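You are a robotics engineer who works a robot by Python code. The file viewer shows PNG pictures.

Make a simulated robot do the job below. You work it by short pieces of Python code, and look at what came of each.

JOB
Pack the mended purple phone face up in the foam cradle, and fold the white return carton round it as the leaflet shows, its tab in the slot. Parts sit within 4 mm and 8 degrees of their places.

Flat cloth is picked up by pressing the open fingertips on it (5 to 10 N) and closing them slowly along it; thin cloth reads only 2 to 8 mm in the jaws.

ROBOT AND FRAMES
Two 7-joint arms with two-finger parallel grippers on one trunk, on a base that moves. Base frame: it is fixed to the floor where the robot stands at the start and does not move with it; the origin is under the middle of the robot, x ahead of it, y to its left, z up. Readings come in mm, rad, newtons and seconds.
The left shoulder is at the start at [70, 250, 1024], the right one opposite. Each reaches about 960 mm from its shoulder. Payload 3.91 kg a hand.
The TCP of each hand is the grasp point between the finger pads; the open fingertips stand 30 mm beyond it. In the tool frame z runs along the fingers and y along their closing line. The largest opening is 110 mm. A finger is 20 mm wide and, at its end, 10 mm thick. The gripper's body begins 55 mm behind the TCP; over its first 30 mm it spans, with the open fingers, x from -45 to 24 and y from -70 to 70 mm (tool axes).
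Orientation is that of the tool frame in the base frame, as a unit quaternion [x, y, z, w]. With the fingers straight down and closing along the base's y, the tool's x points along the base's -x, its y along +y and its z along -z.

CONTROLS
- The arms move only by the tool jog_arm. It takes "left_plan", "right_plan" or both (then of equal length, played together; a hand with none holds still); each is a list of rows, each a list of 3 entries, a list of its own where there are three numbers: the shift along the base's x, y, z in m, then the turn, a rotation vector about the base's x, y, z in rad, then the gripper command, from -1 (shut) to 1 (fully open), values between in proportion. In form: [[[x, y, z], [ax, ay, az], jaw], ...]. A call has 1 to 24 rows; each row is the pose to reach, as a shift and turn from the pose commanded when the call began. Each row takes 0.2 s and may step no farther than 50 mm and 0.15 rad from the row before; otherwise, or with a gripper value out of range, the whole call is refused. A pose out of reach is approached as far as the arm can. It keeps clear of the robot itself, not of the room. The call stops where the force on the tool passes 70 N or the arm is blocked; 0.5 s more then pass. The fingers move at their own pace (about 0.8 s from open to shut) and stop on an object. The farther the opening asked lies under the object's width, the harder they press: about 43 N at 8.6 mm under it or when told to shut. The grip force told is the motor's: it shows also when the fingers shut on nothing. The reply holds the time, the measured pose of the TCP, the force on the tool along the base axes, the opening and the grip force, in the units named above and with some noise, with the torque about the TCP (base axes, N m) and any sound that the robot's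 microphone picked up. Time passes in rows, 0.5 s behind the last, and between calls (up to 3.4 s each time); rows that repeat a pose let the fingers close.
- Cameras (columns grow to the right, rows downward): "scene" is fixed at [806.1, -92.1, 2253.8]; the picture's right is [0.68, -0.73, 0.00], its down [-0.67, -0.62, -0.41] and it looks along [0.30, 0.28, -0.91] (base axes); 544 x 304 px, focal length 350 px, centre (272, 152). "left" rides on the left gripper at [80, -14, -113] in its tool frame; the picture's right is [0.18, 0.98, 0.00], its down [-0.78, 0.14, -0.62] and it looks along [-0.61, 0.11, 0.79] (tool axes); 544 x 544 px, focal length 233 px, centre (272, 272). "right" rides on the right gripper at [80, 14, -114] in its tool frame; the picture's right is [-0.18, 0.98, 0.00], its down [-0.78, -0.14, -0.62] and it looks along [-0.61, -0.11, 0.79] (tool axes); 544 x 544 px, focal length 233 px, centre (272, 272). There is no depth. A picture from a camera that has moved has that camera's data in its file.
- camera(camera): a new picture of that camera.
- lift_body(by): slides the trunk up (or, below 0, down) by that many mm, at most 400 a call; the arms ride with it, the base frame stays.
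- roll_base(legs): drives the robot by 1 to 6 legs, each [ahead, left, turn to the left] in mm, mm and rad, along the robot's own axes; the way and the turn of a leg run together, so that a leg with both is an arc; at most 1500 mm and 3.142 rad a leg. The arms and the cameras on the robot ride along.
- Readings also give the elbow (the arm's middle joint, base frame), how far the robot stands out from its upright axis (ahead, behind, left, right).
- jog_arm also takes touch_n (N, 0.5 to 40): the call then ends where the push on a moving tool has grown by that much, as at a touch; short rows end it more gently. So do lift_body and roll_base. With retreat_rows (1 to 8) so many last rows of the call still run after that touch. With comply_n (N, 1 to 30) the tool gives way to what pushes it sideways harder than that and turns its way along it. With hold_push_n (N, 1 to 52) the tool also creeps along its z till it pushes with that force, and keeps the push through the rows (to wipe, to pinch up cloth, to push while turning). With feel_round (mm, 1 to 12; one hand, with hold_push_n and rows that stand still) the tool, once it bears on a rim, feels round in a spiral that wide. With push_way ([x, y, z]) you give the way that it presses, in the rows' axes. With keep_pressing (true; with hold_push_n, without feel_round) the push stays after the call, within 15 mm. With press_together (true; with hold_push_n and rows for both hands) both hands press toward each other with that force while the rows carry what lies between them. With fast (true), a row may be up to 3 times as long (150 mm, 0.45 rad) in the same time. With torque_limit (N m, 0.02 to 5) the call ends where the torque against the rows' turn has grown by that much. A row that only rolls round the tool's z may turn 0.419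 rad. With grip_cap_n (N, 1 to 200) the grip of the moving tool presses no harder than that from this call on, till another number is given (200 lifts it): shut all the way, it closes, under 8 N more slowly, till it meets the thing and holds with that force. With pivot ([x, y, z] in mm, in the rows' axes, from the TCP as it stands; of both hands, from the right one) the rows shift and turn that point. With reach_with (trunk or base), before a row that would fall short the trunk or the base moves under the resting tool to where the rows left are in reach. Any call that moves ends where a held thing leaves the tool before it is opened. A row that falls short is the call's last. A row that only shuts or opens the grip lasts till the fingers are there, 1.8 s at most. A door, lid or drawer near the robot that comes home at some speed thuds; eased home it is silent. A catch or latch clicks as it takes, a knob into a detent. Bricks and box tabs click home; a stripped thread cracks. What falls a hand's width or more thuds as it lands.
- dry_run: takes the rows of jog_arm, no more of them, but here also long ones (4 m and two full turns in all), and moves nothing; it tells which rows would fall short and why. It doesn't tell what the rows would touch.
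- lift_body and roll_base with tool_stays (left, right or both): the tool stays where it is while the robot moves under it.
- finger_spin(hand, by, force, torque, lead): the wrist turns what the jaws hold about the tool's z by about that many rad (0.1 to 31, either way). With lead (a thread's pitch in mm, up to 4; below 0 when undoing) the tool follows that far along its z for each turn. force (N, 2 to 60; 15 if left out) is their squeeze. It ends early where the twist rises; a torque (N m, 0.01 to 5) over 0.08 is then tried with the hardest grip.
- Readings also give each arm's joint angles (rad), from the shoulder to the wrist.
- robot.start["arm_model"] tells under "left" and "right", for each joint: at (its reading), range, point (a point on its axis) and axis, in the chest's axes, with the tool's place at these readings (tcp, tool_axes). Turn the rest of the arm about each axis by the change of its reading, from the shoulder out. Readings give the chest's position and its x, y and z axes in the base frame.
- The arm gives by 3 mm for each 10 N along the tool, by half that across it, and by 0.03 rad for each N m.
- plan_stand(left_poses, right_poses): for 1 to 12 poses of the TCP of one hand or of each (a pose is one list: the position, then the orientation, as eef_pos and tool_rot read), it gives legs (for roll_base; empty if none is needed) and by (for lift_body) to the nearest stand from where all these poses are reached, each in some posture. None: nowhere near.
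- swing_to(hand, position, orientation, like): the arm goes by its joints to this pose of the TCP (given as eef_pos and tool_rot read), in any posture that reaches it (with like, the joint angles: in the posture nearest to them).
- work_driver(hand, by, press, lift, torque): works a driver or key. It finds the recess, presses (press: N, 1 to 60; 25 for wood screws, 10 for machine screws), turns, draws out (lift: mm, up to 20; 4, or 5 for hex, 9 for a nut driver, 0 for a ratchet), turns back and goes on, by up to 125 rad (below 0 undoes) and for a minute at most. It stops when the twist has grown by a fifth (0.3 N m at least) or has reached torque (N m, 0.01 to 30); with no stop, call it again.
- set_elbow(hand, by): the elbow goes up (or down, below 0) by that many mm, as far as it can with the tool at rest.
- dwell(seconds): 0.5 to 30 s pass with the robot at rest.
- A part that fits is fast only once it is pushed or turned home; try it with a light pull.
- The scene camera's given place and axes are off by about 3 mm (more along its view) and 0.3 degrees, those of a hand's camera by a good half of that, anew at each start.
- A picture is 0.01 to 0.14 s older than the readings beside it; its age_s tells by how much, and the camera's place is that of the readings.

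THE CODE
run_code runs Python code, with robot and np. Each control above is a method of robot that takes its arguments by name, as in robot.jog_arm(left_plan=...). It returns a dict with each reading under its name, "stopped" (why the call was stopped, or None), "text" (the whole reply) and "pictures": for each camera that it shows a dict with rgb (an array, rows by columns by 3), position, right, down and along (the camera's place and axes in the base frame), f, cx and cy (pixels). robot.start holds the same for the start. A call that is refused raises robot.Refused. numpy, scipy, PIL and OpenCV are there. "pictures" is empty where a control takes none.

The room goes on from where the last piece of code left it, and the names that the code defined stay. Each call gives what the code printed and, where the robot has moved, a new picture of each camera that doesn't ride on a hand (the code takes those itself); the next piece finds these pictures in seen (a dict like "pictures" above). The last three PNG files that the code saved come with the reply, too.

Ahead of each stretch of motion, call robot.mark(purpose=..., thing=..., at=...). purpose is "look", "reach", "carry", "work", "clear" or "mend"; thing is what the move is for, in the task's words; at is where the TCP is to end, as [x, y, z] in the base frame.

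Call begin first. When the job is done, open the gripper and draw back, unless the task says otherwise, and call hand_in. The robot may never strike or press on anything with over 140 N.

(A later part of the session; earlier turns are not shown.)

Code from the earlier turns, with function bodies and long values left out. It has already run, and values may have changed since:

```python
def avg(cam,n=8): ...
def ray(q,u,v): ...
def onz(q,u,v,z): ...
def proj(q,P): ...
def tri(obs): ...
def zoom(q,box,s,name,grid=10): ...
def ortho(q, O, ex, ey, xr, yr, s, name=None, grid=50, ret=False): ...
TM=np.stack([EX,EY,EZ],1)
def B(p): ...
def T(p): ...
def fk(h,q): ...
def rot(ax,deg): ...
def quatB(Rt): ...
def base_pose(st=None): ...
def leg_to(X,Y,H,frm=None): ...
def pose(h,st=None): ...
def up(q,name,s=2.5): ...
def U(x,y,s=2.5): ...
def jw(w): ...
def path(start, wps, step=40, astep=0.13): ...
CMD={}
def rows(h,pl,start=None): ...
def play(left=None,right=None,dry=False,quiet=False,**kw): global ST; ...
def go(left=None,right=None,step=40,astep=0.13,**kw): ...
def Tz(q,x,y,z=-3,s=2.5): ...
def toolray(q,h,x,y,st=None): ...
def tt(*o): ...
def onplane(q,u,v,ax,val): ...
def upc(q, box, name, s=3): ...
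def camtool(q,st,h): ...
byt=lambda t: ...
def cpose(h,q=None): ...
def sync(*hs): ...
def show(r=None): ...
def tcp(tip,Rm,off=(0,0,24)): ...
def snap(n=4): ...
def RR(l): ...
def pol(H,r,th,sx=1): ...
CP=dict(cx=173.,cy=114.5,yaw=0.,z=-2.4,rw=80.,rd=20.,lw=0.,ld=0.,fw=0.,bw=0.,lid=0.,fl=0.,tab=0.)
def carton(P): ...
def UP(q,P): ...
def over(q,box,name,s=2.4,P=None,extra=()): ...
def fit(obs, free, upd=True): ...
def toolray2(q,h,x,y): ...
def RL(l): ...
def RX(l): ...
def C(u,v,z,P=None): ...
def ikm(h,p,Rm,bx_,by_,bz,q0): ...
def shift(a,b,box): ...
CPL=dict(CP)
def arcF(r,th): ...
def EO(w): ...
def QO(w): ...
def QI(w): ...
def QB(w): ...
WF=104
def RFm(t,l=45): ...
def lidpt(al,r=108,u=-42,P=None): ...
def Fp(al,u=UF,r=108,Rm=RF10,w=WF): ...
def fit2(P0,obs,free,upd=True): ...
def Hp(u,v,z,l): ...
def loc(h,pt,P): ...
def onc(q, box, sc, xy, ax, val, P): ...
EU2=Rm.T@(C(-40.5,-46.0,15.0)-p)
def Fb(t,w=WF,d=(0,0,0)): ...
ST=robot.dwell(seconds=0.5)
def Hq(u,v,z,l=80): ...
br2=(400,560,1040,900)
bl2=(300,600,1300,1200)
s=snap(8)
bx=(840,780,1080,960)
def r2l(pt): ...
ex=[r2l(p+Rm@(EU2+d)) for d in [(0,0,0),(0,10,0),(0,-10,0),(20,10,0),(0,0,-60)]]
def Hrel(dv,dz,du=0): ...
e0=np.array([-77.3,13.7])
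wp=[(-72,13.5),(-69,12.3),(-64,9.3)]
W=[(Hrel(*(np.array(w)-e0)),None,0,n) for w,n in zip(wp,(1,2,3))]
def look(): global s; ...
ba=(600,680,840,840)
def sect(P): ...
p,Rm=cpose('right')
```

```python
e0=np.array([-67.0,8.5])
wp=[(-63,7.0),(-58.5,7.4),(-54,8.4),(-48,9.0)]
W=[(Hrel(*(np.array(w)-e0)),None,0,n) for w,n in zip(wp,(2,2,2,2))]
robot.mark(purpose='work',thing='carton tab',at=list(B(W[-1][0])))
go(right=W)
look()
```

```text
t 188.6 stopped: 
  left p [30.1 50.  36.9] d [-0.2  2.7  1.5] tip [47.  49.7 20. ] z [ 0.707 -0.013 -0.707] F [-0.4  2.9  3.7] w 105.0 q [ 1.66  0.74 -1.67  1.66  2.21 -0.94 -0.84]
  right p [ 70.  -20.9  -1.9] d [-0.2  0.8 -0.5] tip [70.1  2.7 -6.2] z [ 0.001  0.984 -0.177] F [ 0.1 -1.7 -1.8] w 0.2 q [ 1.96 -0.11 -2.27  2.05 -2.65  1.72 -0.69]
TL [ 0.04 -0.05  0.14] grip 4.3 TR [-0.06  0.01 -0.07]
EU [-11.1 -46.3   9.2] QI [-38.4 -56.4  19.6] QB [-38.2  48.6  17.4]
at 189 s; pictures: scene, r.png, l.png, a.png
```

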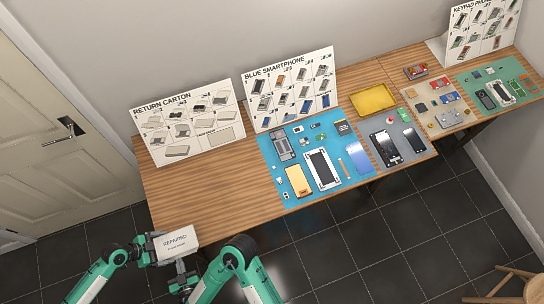

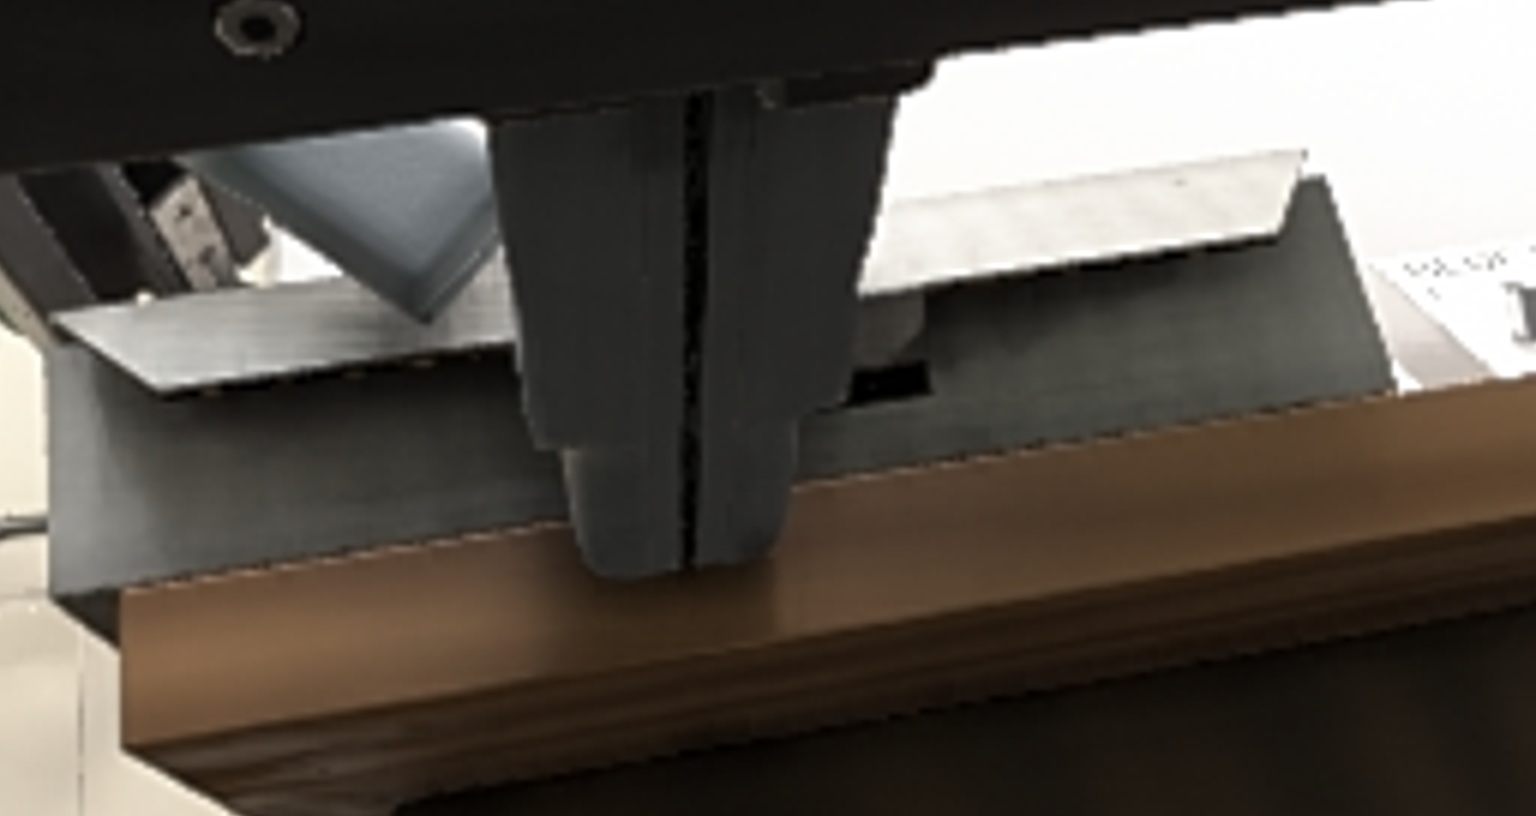

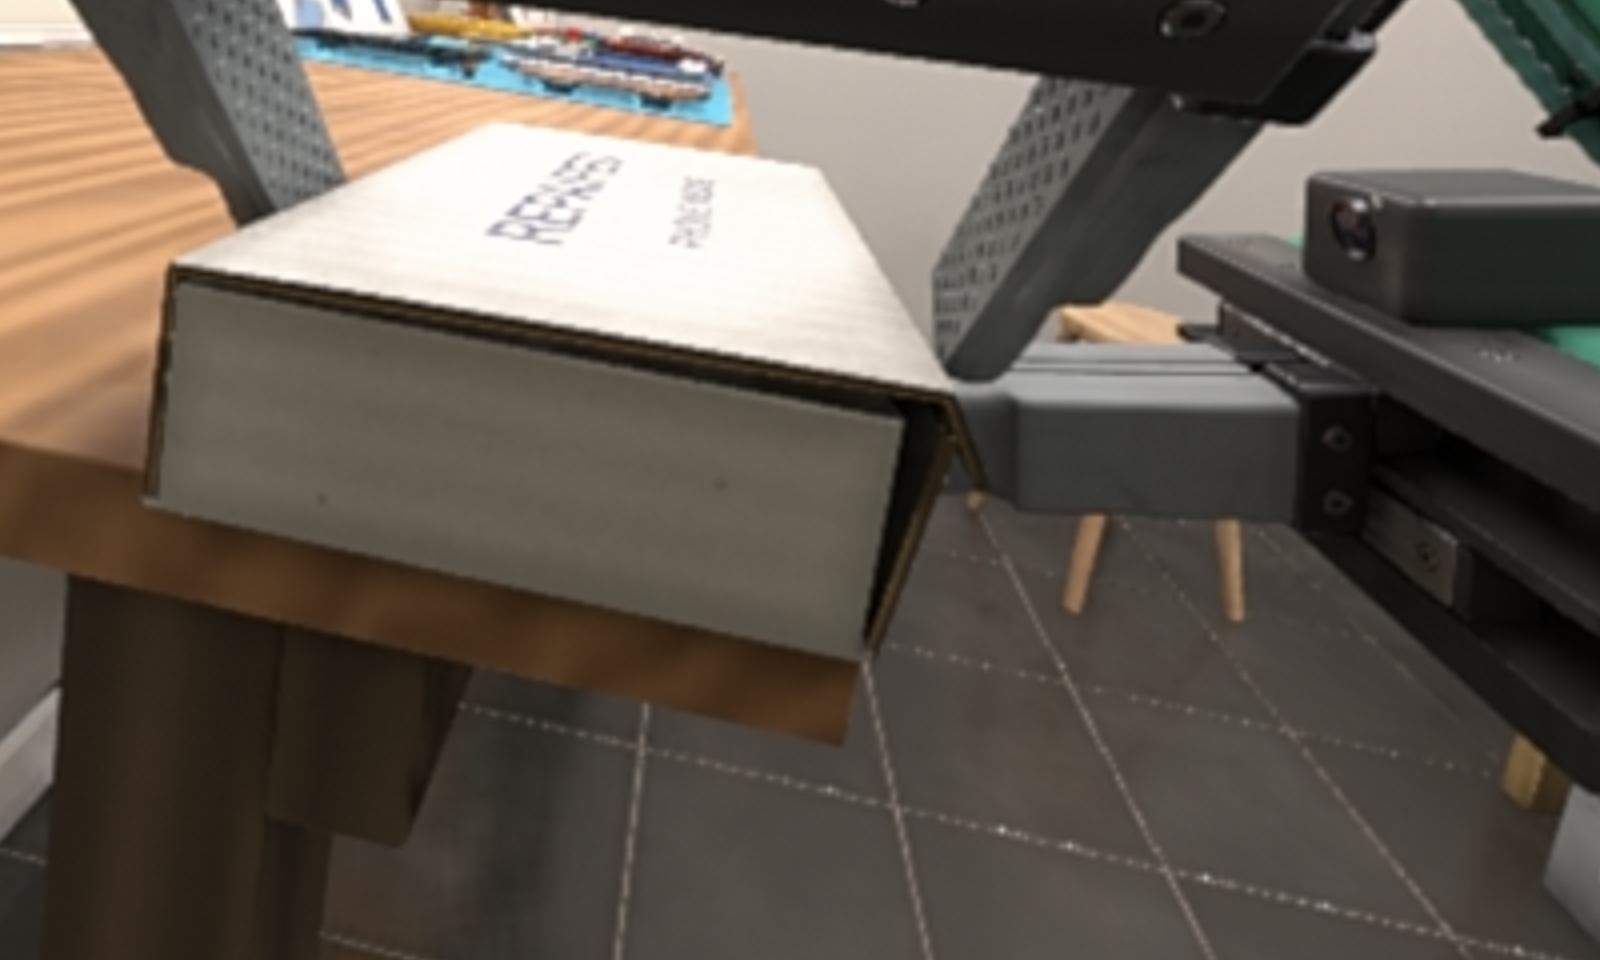

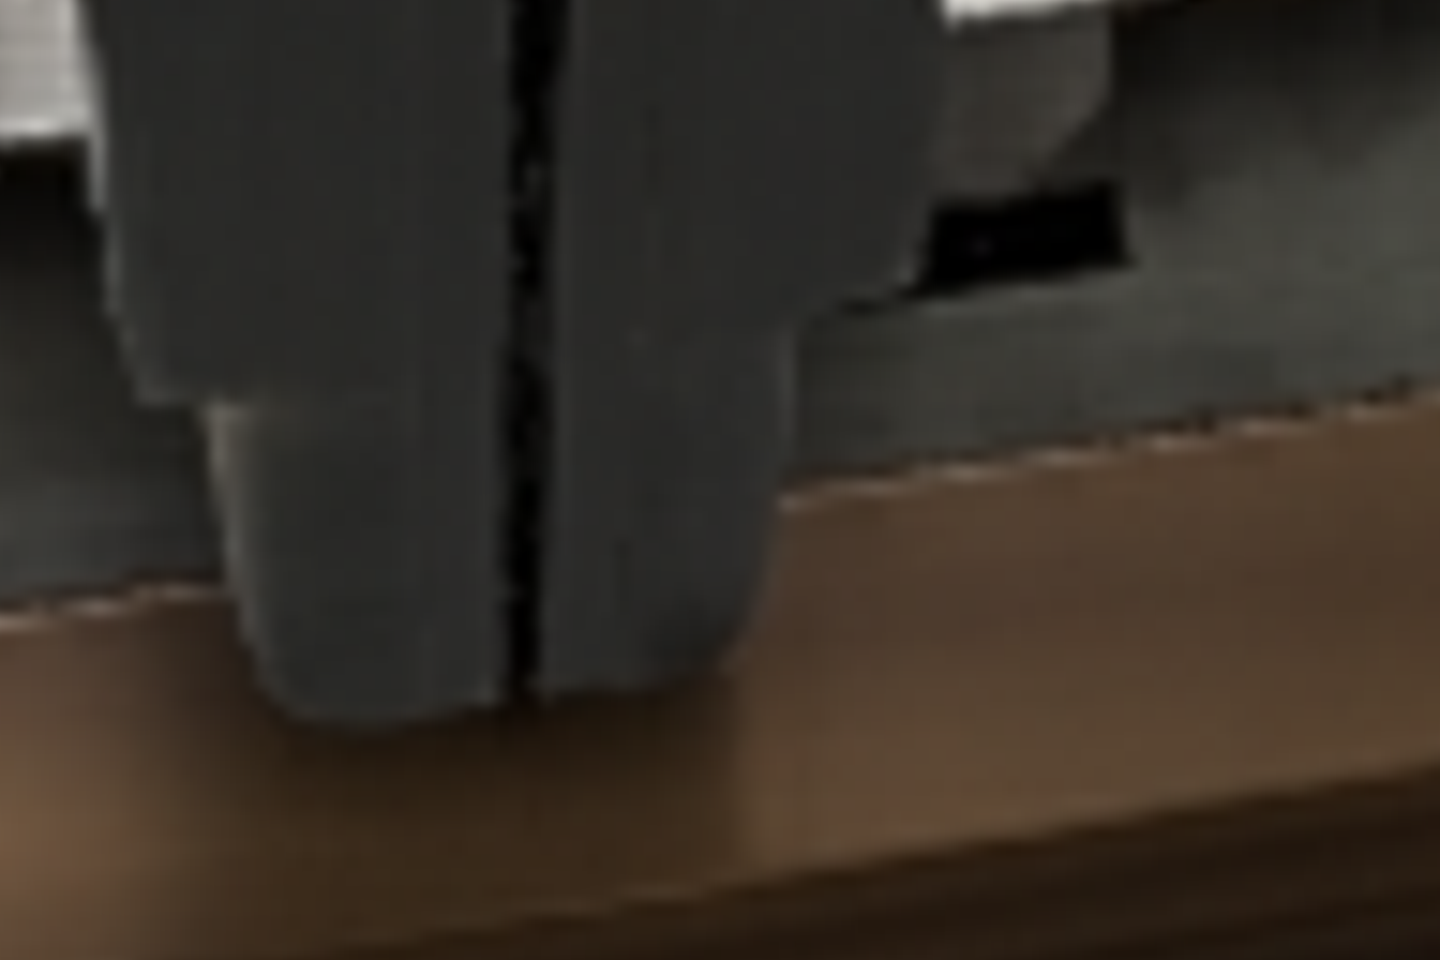

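```python
CP.update(fl=56,tab=90)
fit2(CPL,[(s['left'],bl2,1.6,dict(bLB=(148,498),bLF=(873,652),fL=(955,428),bwL=(174,266),lidL=(953,395),flL=(984,490),lidR=(815,168),bwR=(489,124)))],['cx','cy','z','yaw','lid','fl','fw'])
fit2(CP,[(s['right'],br2,2.4,dict(lidL=(55,316),lidR=(1307,149),fL=(48,342),fR=(1323,174),bLF=(52,597),bRF=(1398,391),flR=(1279,236),flL=(161,396))),(s['right'],ba,6,dict(s0R=(1138,265),s1R=(1118,180),t0R=(1112,8),tabR=(1020,195),t1R=(1112,100)))],['cx','cy','z','yaw','lid','fl','tab','fw'])
print('EU',loc('right',EU2,CP),'QI',loc('left',QI(105),CPL),'QB',loc('left',QB(105),CPL))
sect(CP);sect(CPL)
ba2=(700,640,860,760)
q=dict(s['right']);q['rgb']=(255*(np.clip(q['rgb']/110.,0,1))**0.8).astype('uint8')
over(q,ba2,'a.png',8,CP)
p,Rm=cpose('right')
over(s['left'],(840,760,1120,960),'l.png',5,dict(CPL,tab=CP['tab']),extra=[r2l(p+Rm@(EU2+d)) for d in [(0,0,0),(0,0,-30),(0,0,-45),(0,0,-60)]])
```

```text
{'cx': 79.9, 'cy': 53.3, 'z': -9.3, 'yaw': 0.5, 'lid': 88.6, 'fl': 58.6, 'fw': 82.9} rms px 0.5
{'cx': 80.2, 'cy': 53.7, 'z': -7.5, 'yaw': 0.4, 'lid': 88.0, 'fl': 59.9, 'tab': 88.5, 'fw': 81.7} rms px 0.33
EU [-11.1 -46.8   9.2] QI [-38.7 -58.6  20. ] QB [-38.   46.4  17.8]
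A [-47.9  34. ] B [-59.4  15.8] tip [-51.2  10.3] slot [-46.8   7.4] [-47.4  11.9] walltop [-49.9  29. ]
A [-48.  33.] B [-59.6  14.9] tip [-64.9   6.7] slot [-46.6   7.4] [-47.2  11.9] walltop [-49.3  29.1]
at 189 s; pictures: a.png, l.png
```

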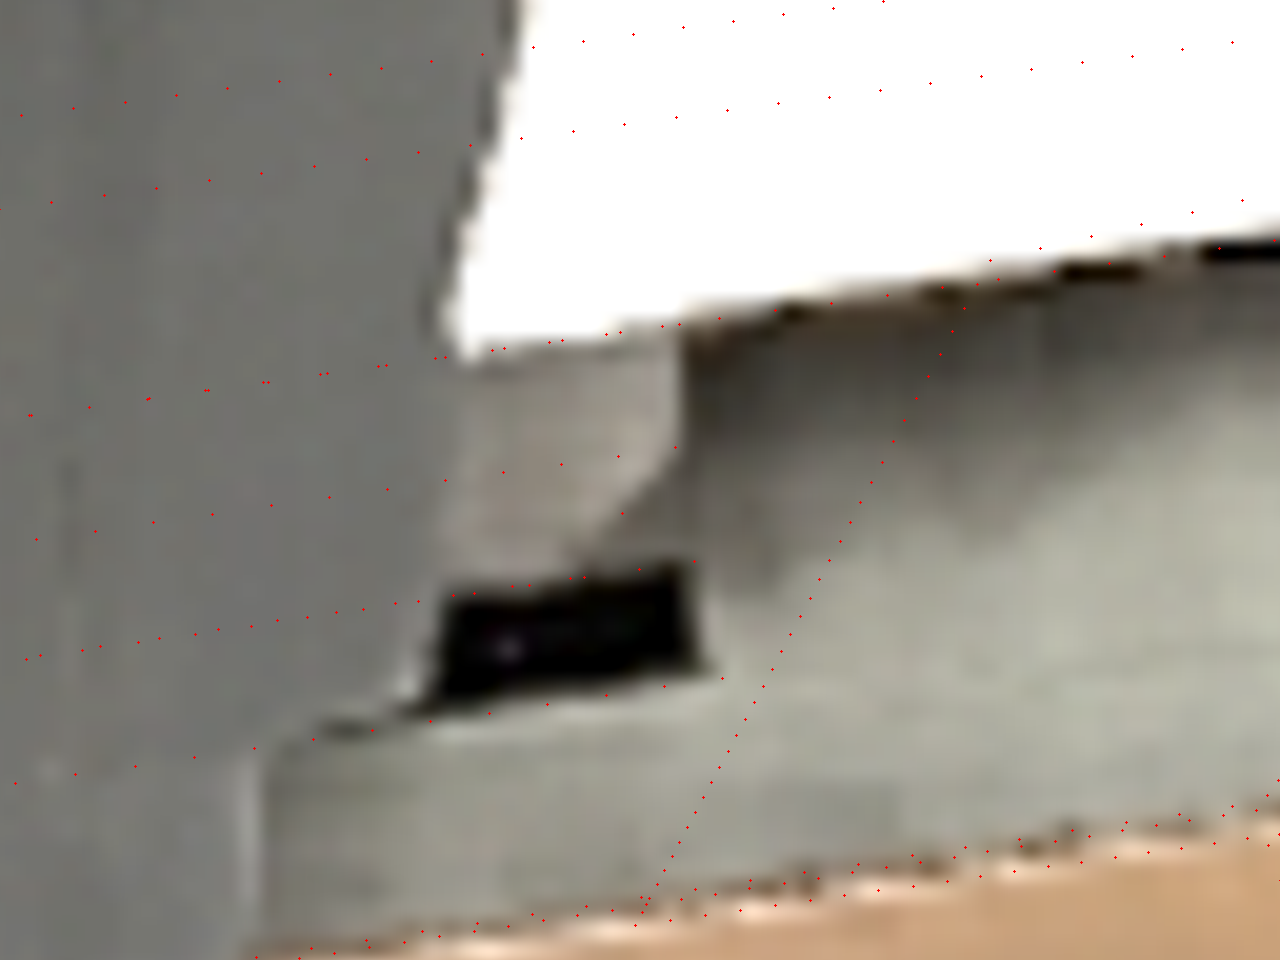

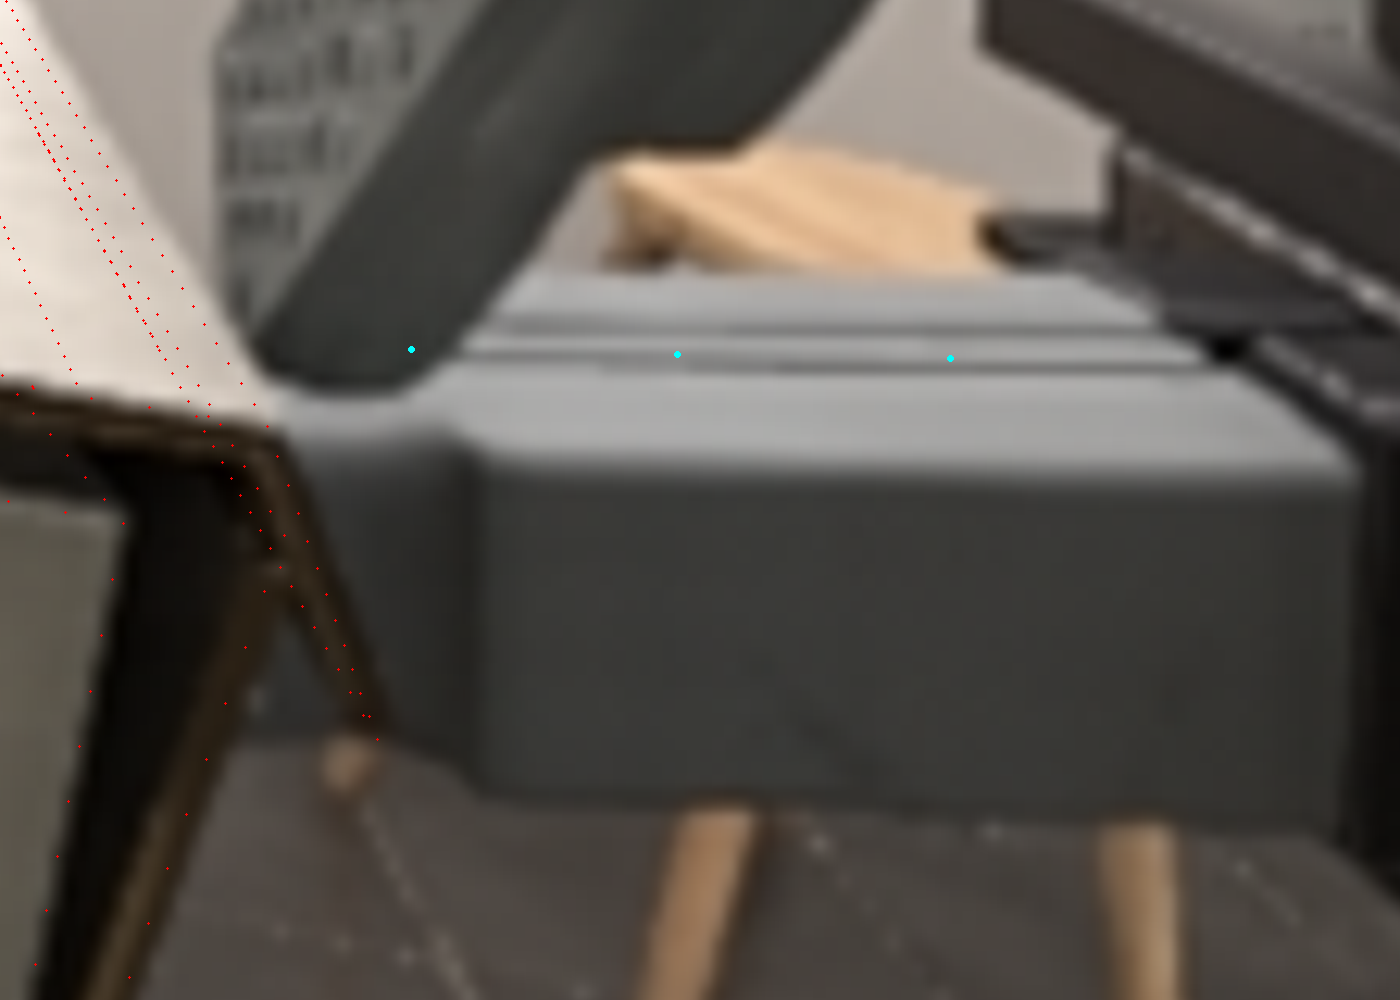

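```python
pb=CMD['left'][0]+CMD['left'][1]@QB(WF)
WL=[(Fb(t,w,(0,0,-dz)),RFm(t),w,2) for t,w,dz in [(0.6,100.7,1.5),(0.1,97.5,3),(-0.2,94.3,4),(-0.3,91,5)]]+[(None,None,91,2)]
robot.mark(purpose='work',thing='carton tab into the slot',at=list(B(WL[-2][0])))
go(left=WL,right=[(None,None,0,5),(Hrel(0,-1.8),None,0,3)])
print([l for l in ST['text'].split('\n') if 'sound' in l.lower() or 'heard' in l.lower()])
look()
```

```text
t 190.7 stopped: 
  left p [30.2 52.1 33.8] d [-0.1 -1.   4.7] tip [47.2 52.4 16.9] z [ 0.709  0.011 -0.705] Fm [-0.1 -2.7 11.3] w 95.5 q [ 1.65  0.74 -1.67  1.66  2.18 -0.92 -0.86]
  right p [ 69.4 -22.8  -2.8] d [-0.8 -1.1  0.4] tip [69.5  0.8 -7. ] z [ 0.001  0.985 -0.173] Fm [ 0.1 -0.8  0.7] w 0.2 q [ 1.95 -0.11 -2.27  2.05 -2.66  1.72 -0.68]
  heard : click, click
['heard: click, click']
TL [0.21 0.05 0.07] grip 22.7 TR [-0.01 -0.04  0.03]
EU [-11.7 -48.7   8.5] QI [-38.4 -50.8  15.1] QB [-37.8  44.7  16.4]
at 191 s; pictures: scene, r.png, l.png, a.png
```

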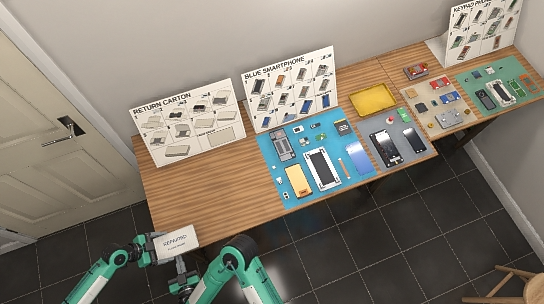

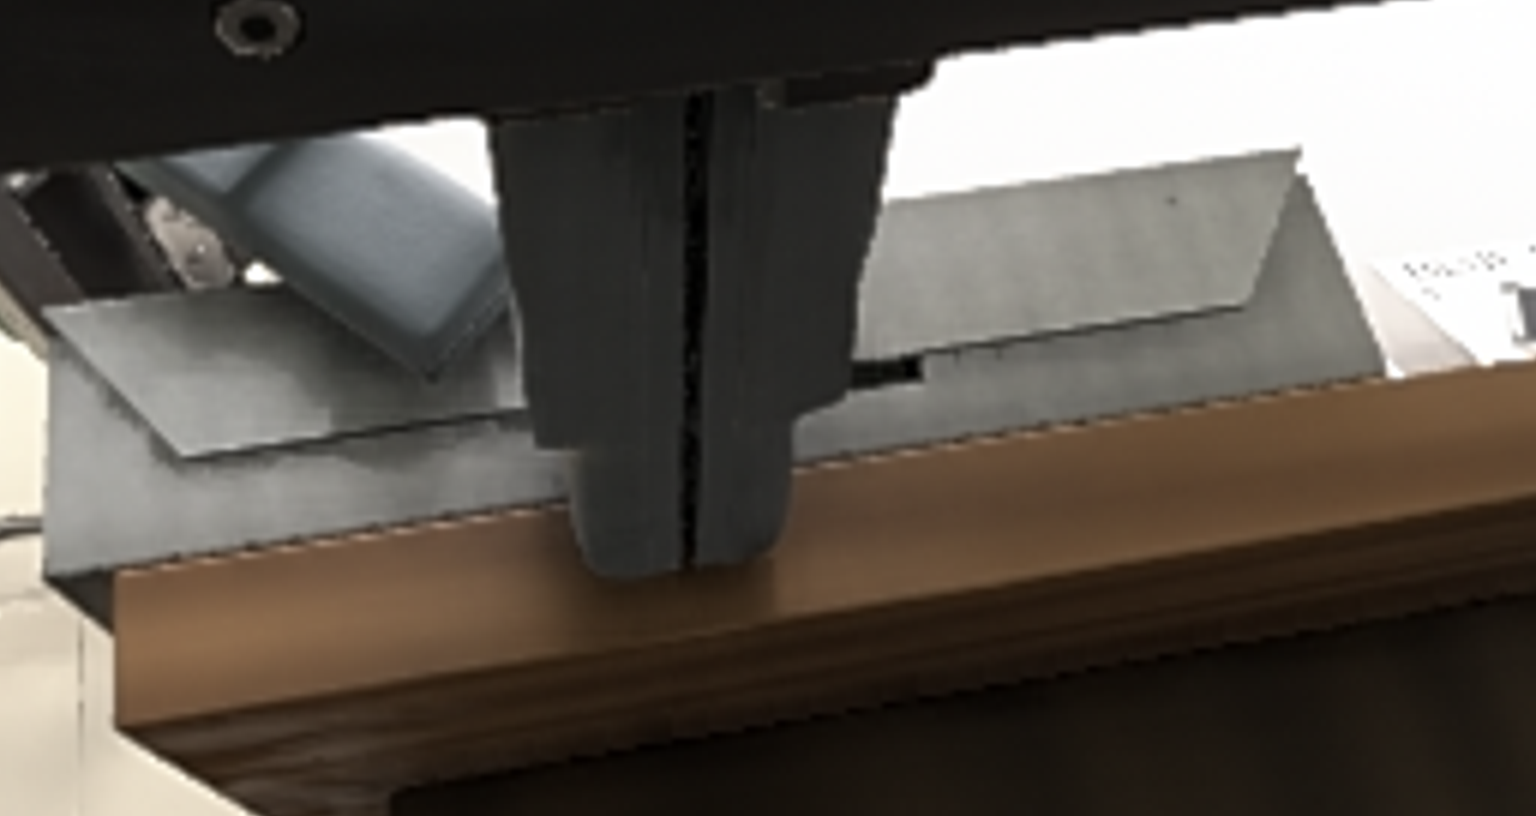

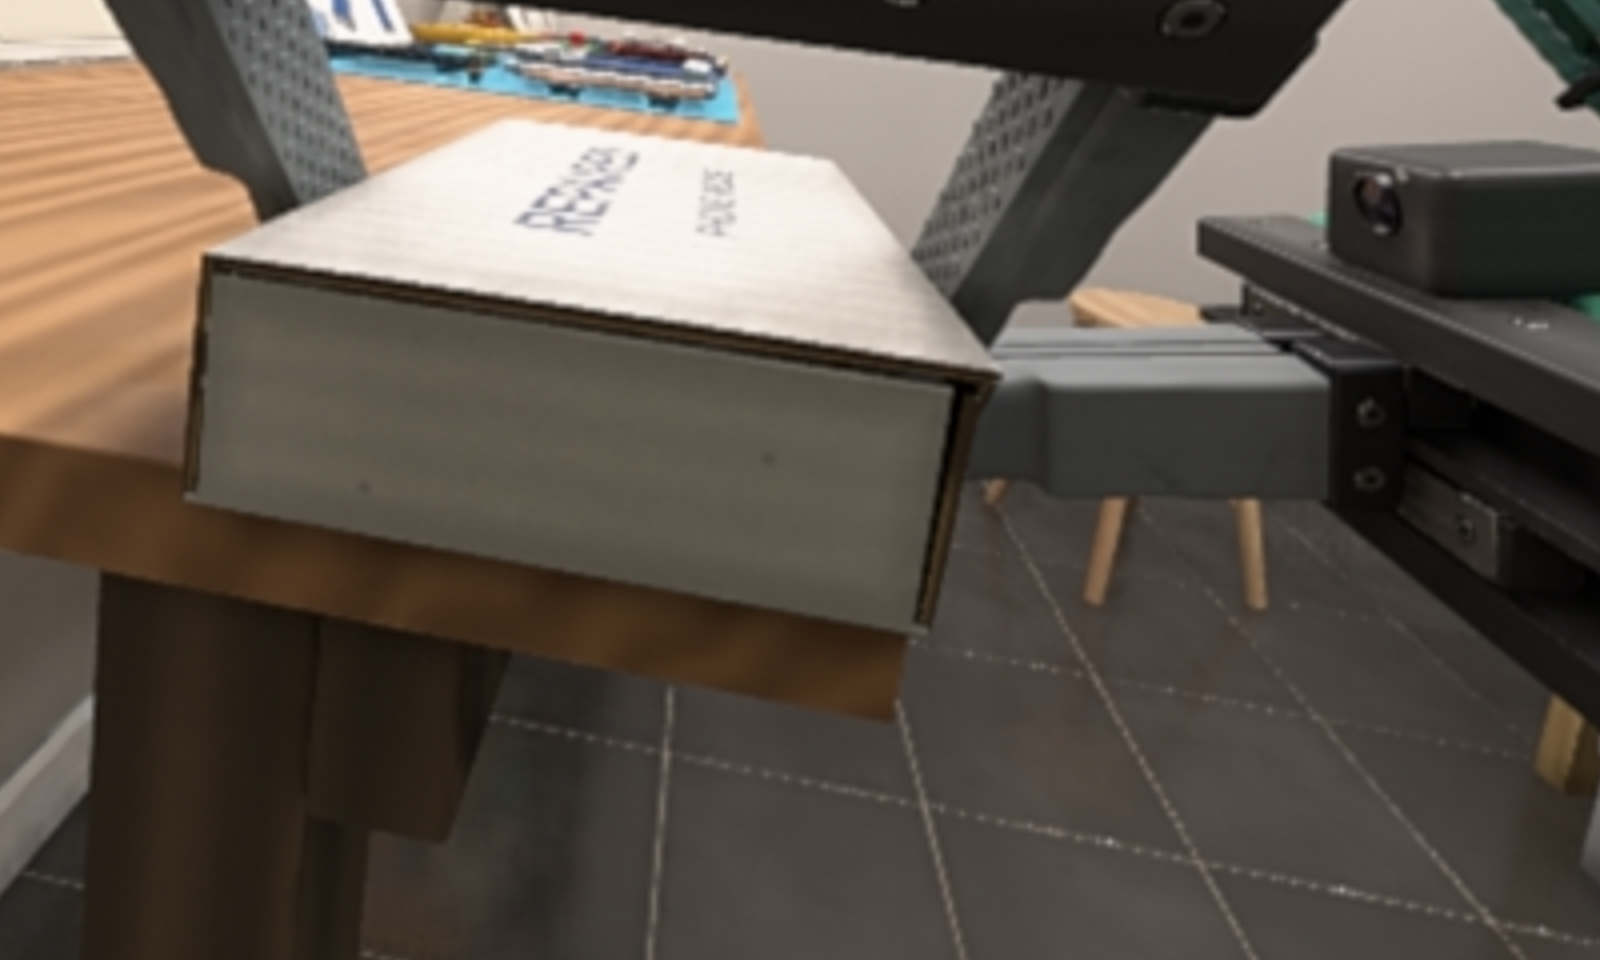

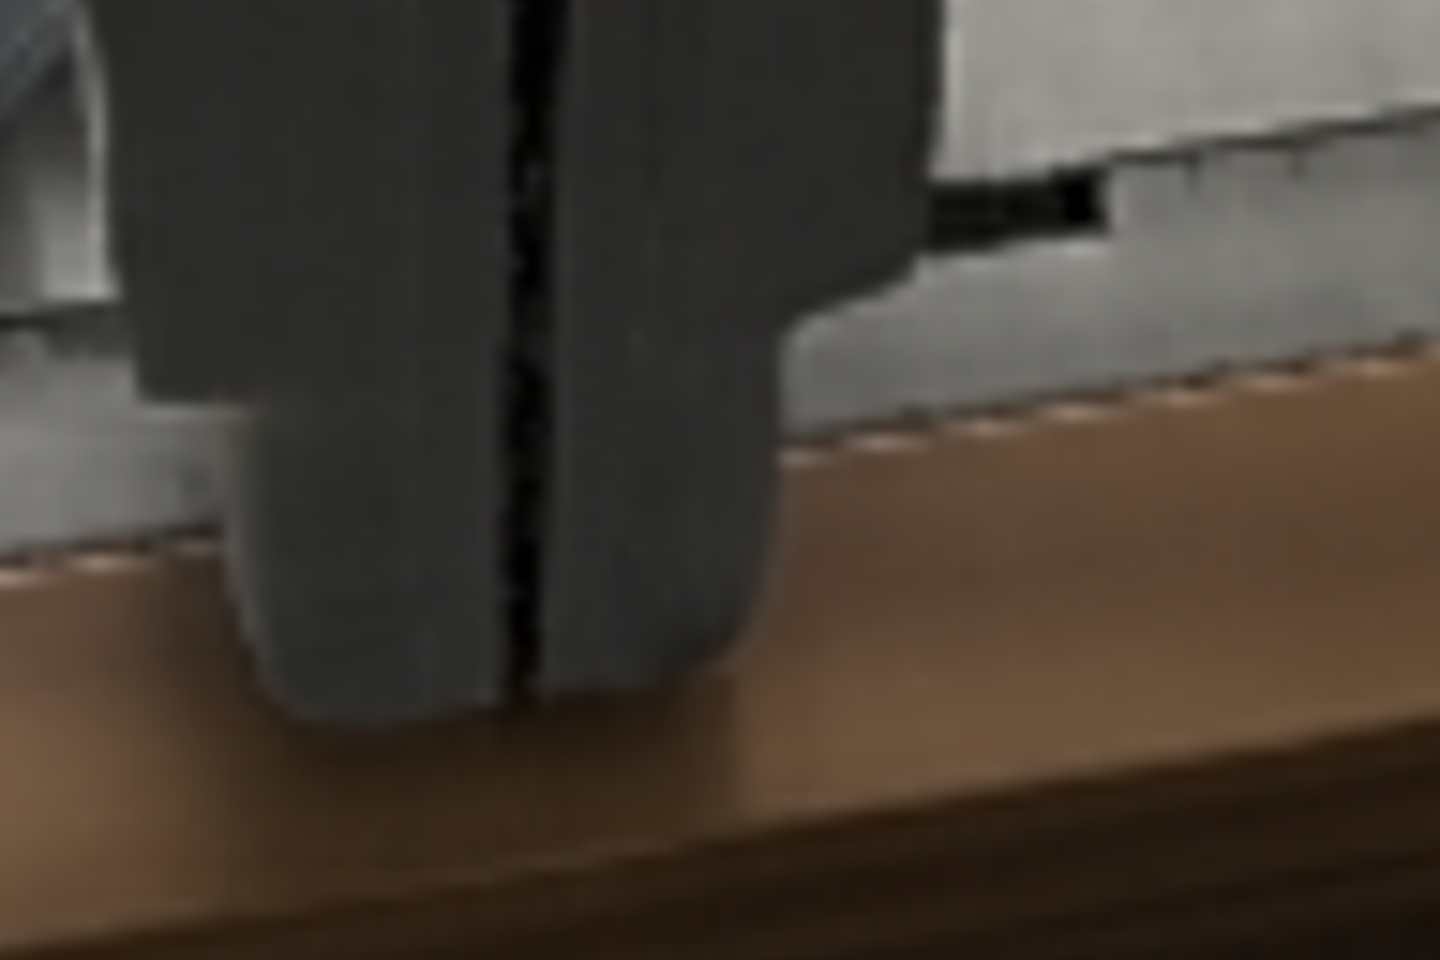

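```python
pl=CMD['left'][0].copy();pr=CMD['right'][0].copy()
sh=np.array([93.5,62.0,0])
WL=[(pl+[0,0,7],None,91,1),(pl+0.08*sh+[0,0,14],None,91,1),(pl+0.3*sh+[0,0,18],None,91,1),(pl+0.6*sh+[0,0,18],None,91,1),(pl+0.85*sh+[0,0,16],None,91,1),(pl+0.97*sh+[0,0,11],None,91,1),(pl+sh+[0,0,6.5],None,91,1),(pl+sh+[0,0,3],None,91,2)]
PH=np.array([185,-75,90.])
WR=[(pr+[0,-10,-0.5],None,0,1),(pr+[4,-32,3],None,0,1),(pr+[22,-50,20],RX(75),80,1),(PH+[-10,0,-8],RX(57),80,4),(PH,RX(55),80,2)]
r=go(left=WL,right=WR,dry=True)
if 'every row' in r['text']:
    robot.mark(purpose='carry',thing='white return carton',at=list(B(WL[-1][0])))
    go(left=WL,right=WR)
    s=snap(6);print(ST['left_gripper_force'],(ST['left_torque']@TM).round(2))
    up(s['right'],'r.png',2.5);upc(s['left'],bl2,'l.png',1.6)
```

```text
every row is in reach
t 193.1 stopped: 
  left p [126.2 116.   34.8] d [2.4 0.9 2.6] tip [143.2 116.2  17.8] z [ 0.709  0.006 -0.705] F [ 0.4 -1.4  2.3] w 95.5 q [ 1.64  0.46 -1.65  1.37  2.2  -0.94 -0.87]
  right p [187.8 -75.5  90.1] d [ 2.8 -0.5  0.1] tip [187.8 -55.9  76.3] z [-0.002  0.817 -0.576] F [ 0.7 -0.1  0. ] w 80.1 q [ 2.22  0.39 -2.04  2.39 -2.2   1.41 -1.03]
22.4 [ 0.2  -0.06 -0.07]
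at 193 s; pictures: scene, r.png, l.png
```

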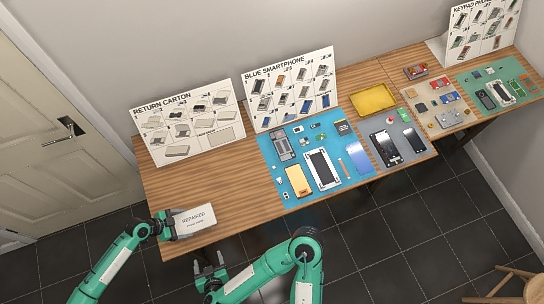

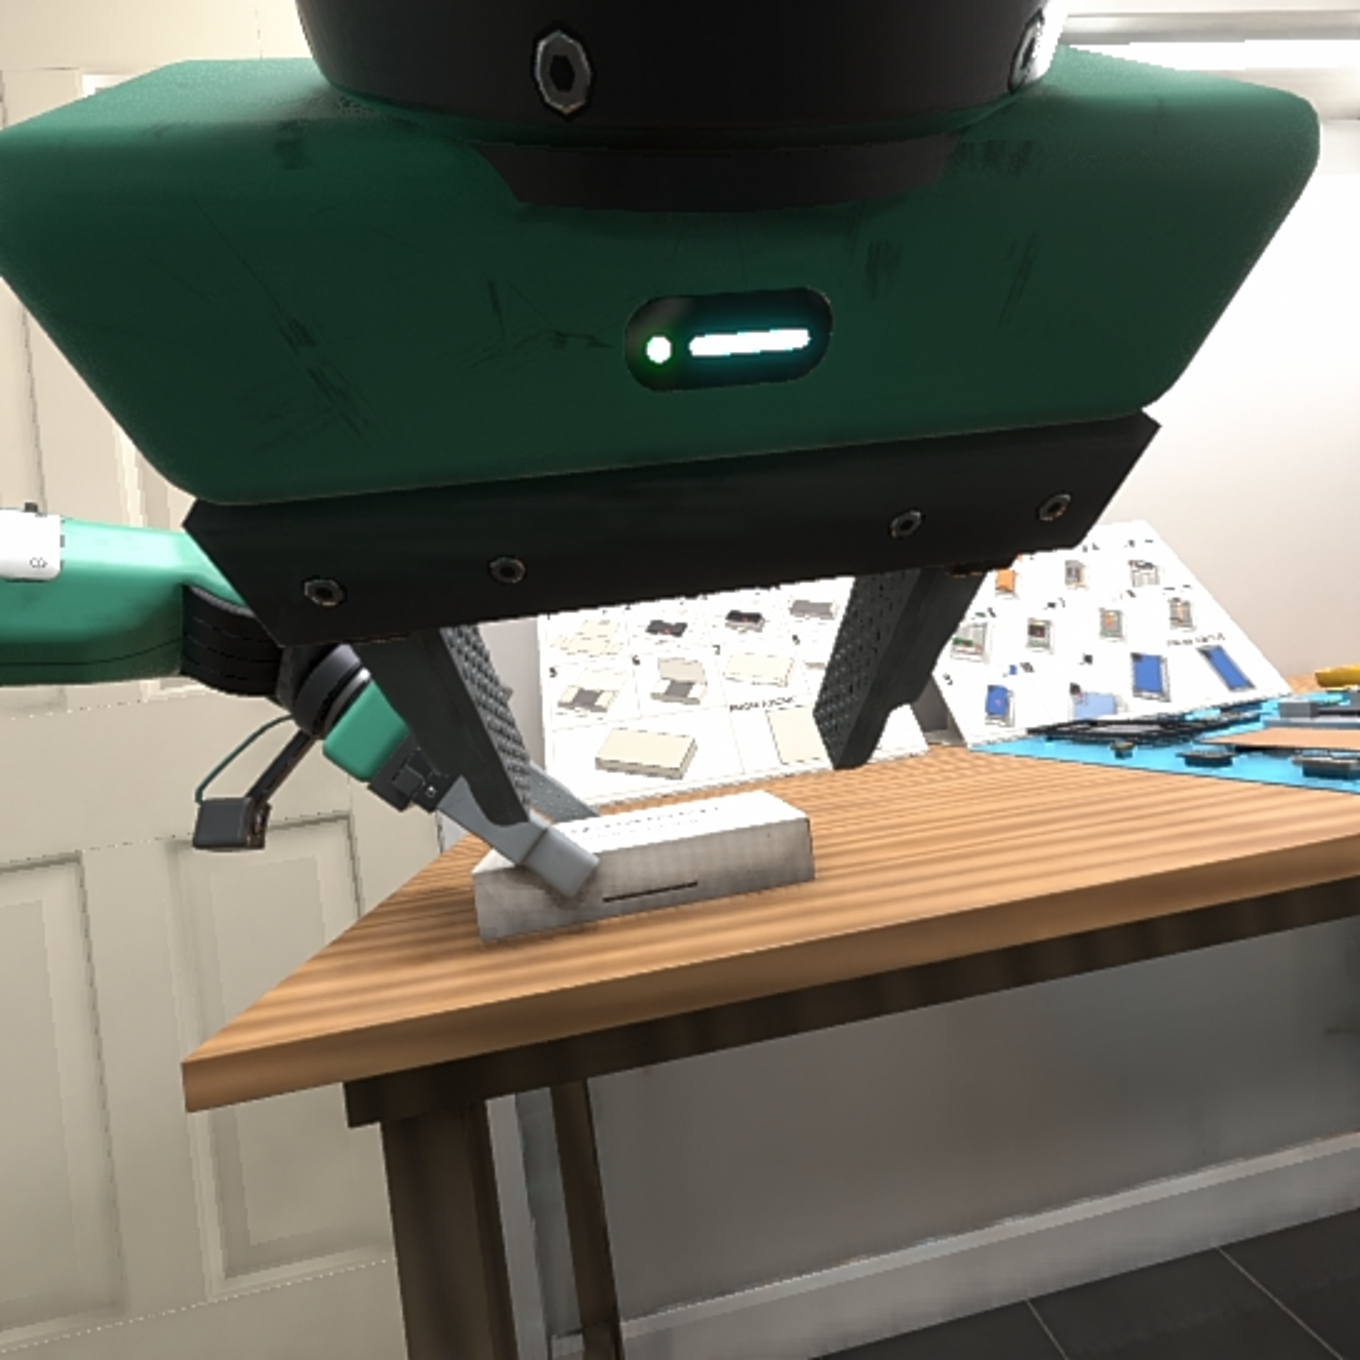

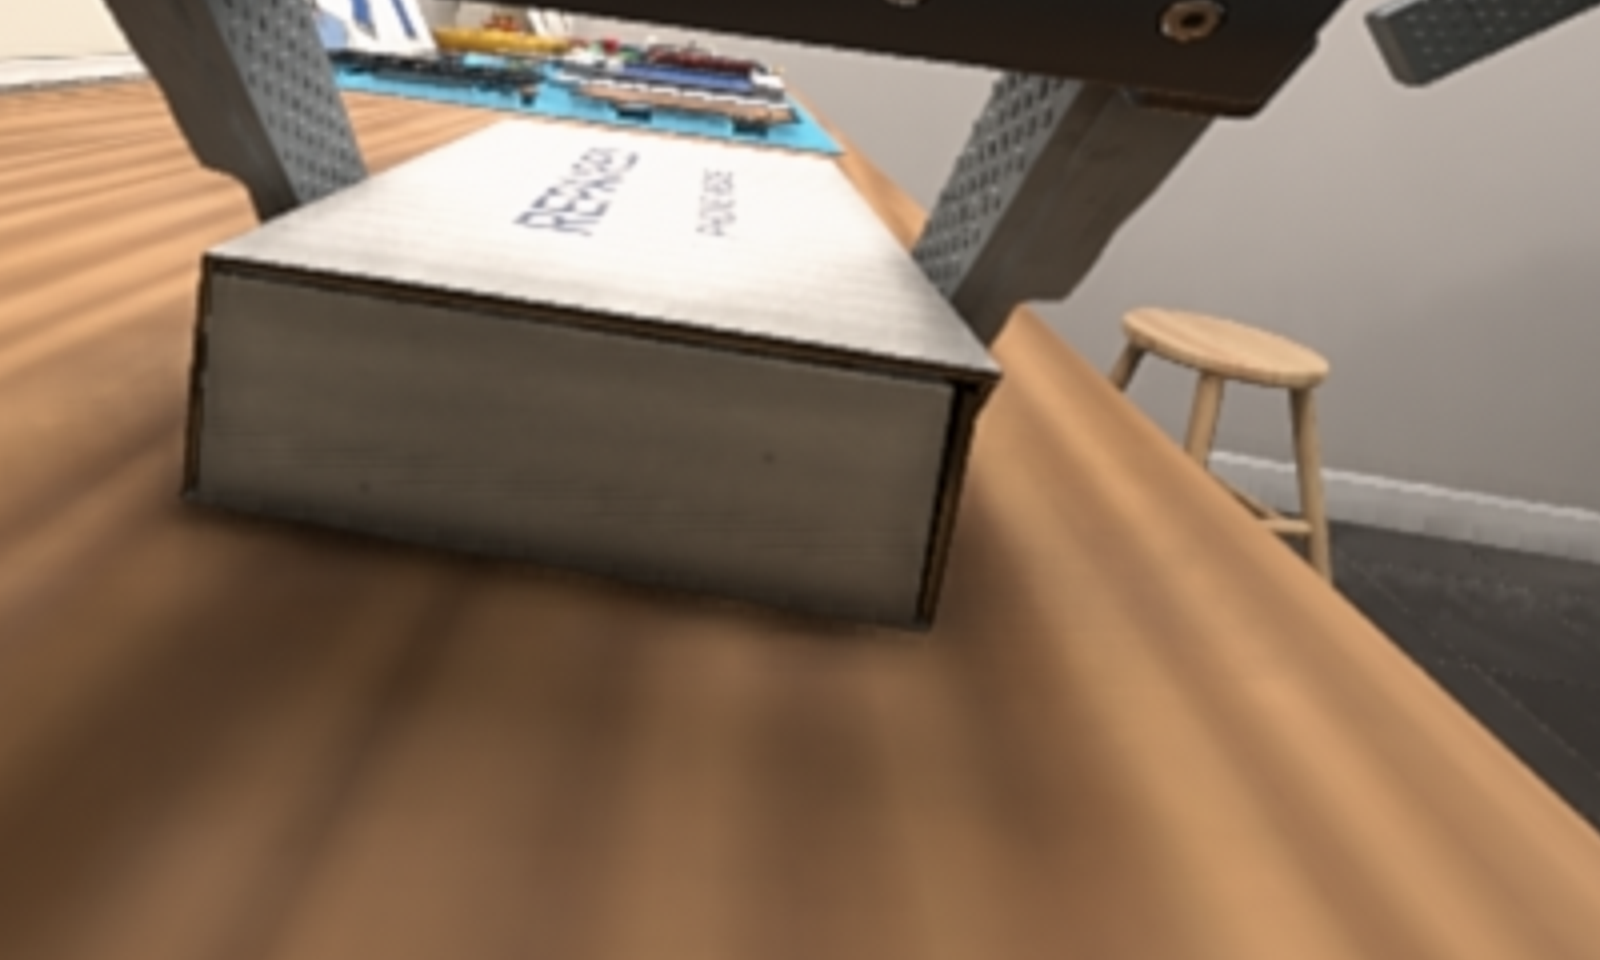

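```python
robot.mark(purpose='clear',thing='white return carton',at=list(B(CMD['left'][0])))
go(left=[(None,None,100,3)])
s=snap(6);print(ST['left_gripper_force'],(ST['left_torque']@TM).round(2))
upc(s['right'],(440,750,860,980),'r.png',3.6);upc(s['left'],bl2,'l.png',1.6)
```

```text
t 195.7 stopped: 
  left p [123.2 113.8  34.5] d [-0.6 -1.3  2.3] tip [140.  113.8  17.4] z [ 0.702  0.    -0.712] Fm [0.1 0.1 0.1] w 100.0 q [ 1.64  0.46 -1.66  1.37  2.2  -0.95 -0.86]
  right p [187.8 -75.3  89.9] d [ 2.8 -0.3 -0.1] tip [187.8 -55.7  76.1] z [-0.001  0.818 -0.576] Fm [-0.1  0.2 -0.2] w 80.1 q [ 2.22  0.39 -2.04  2.39 -2.2   1.41 -1.03]
0.1 [-0.    0.01  0.05]
at 196 s; pictures: scene, r.png, l.png
```

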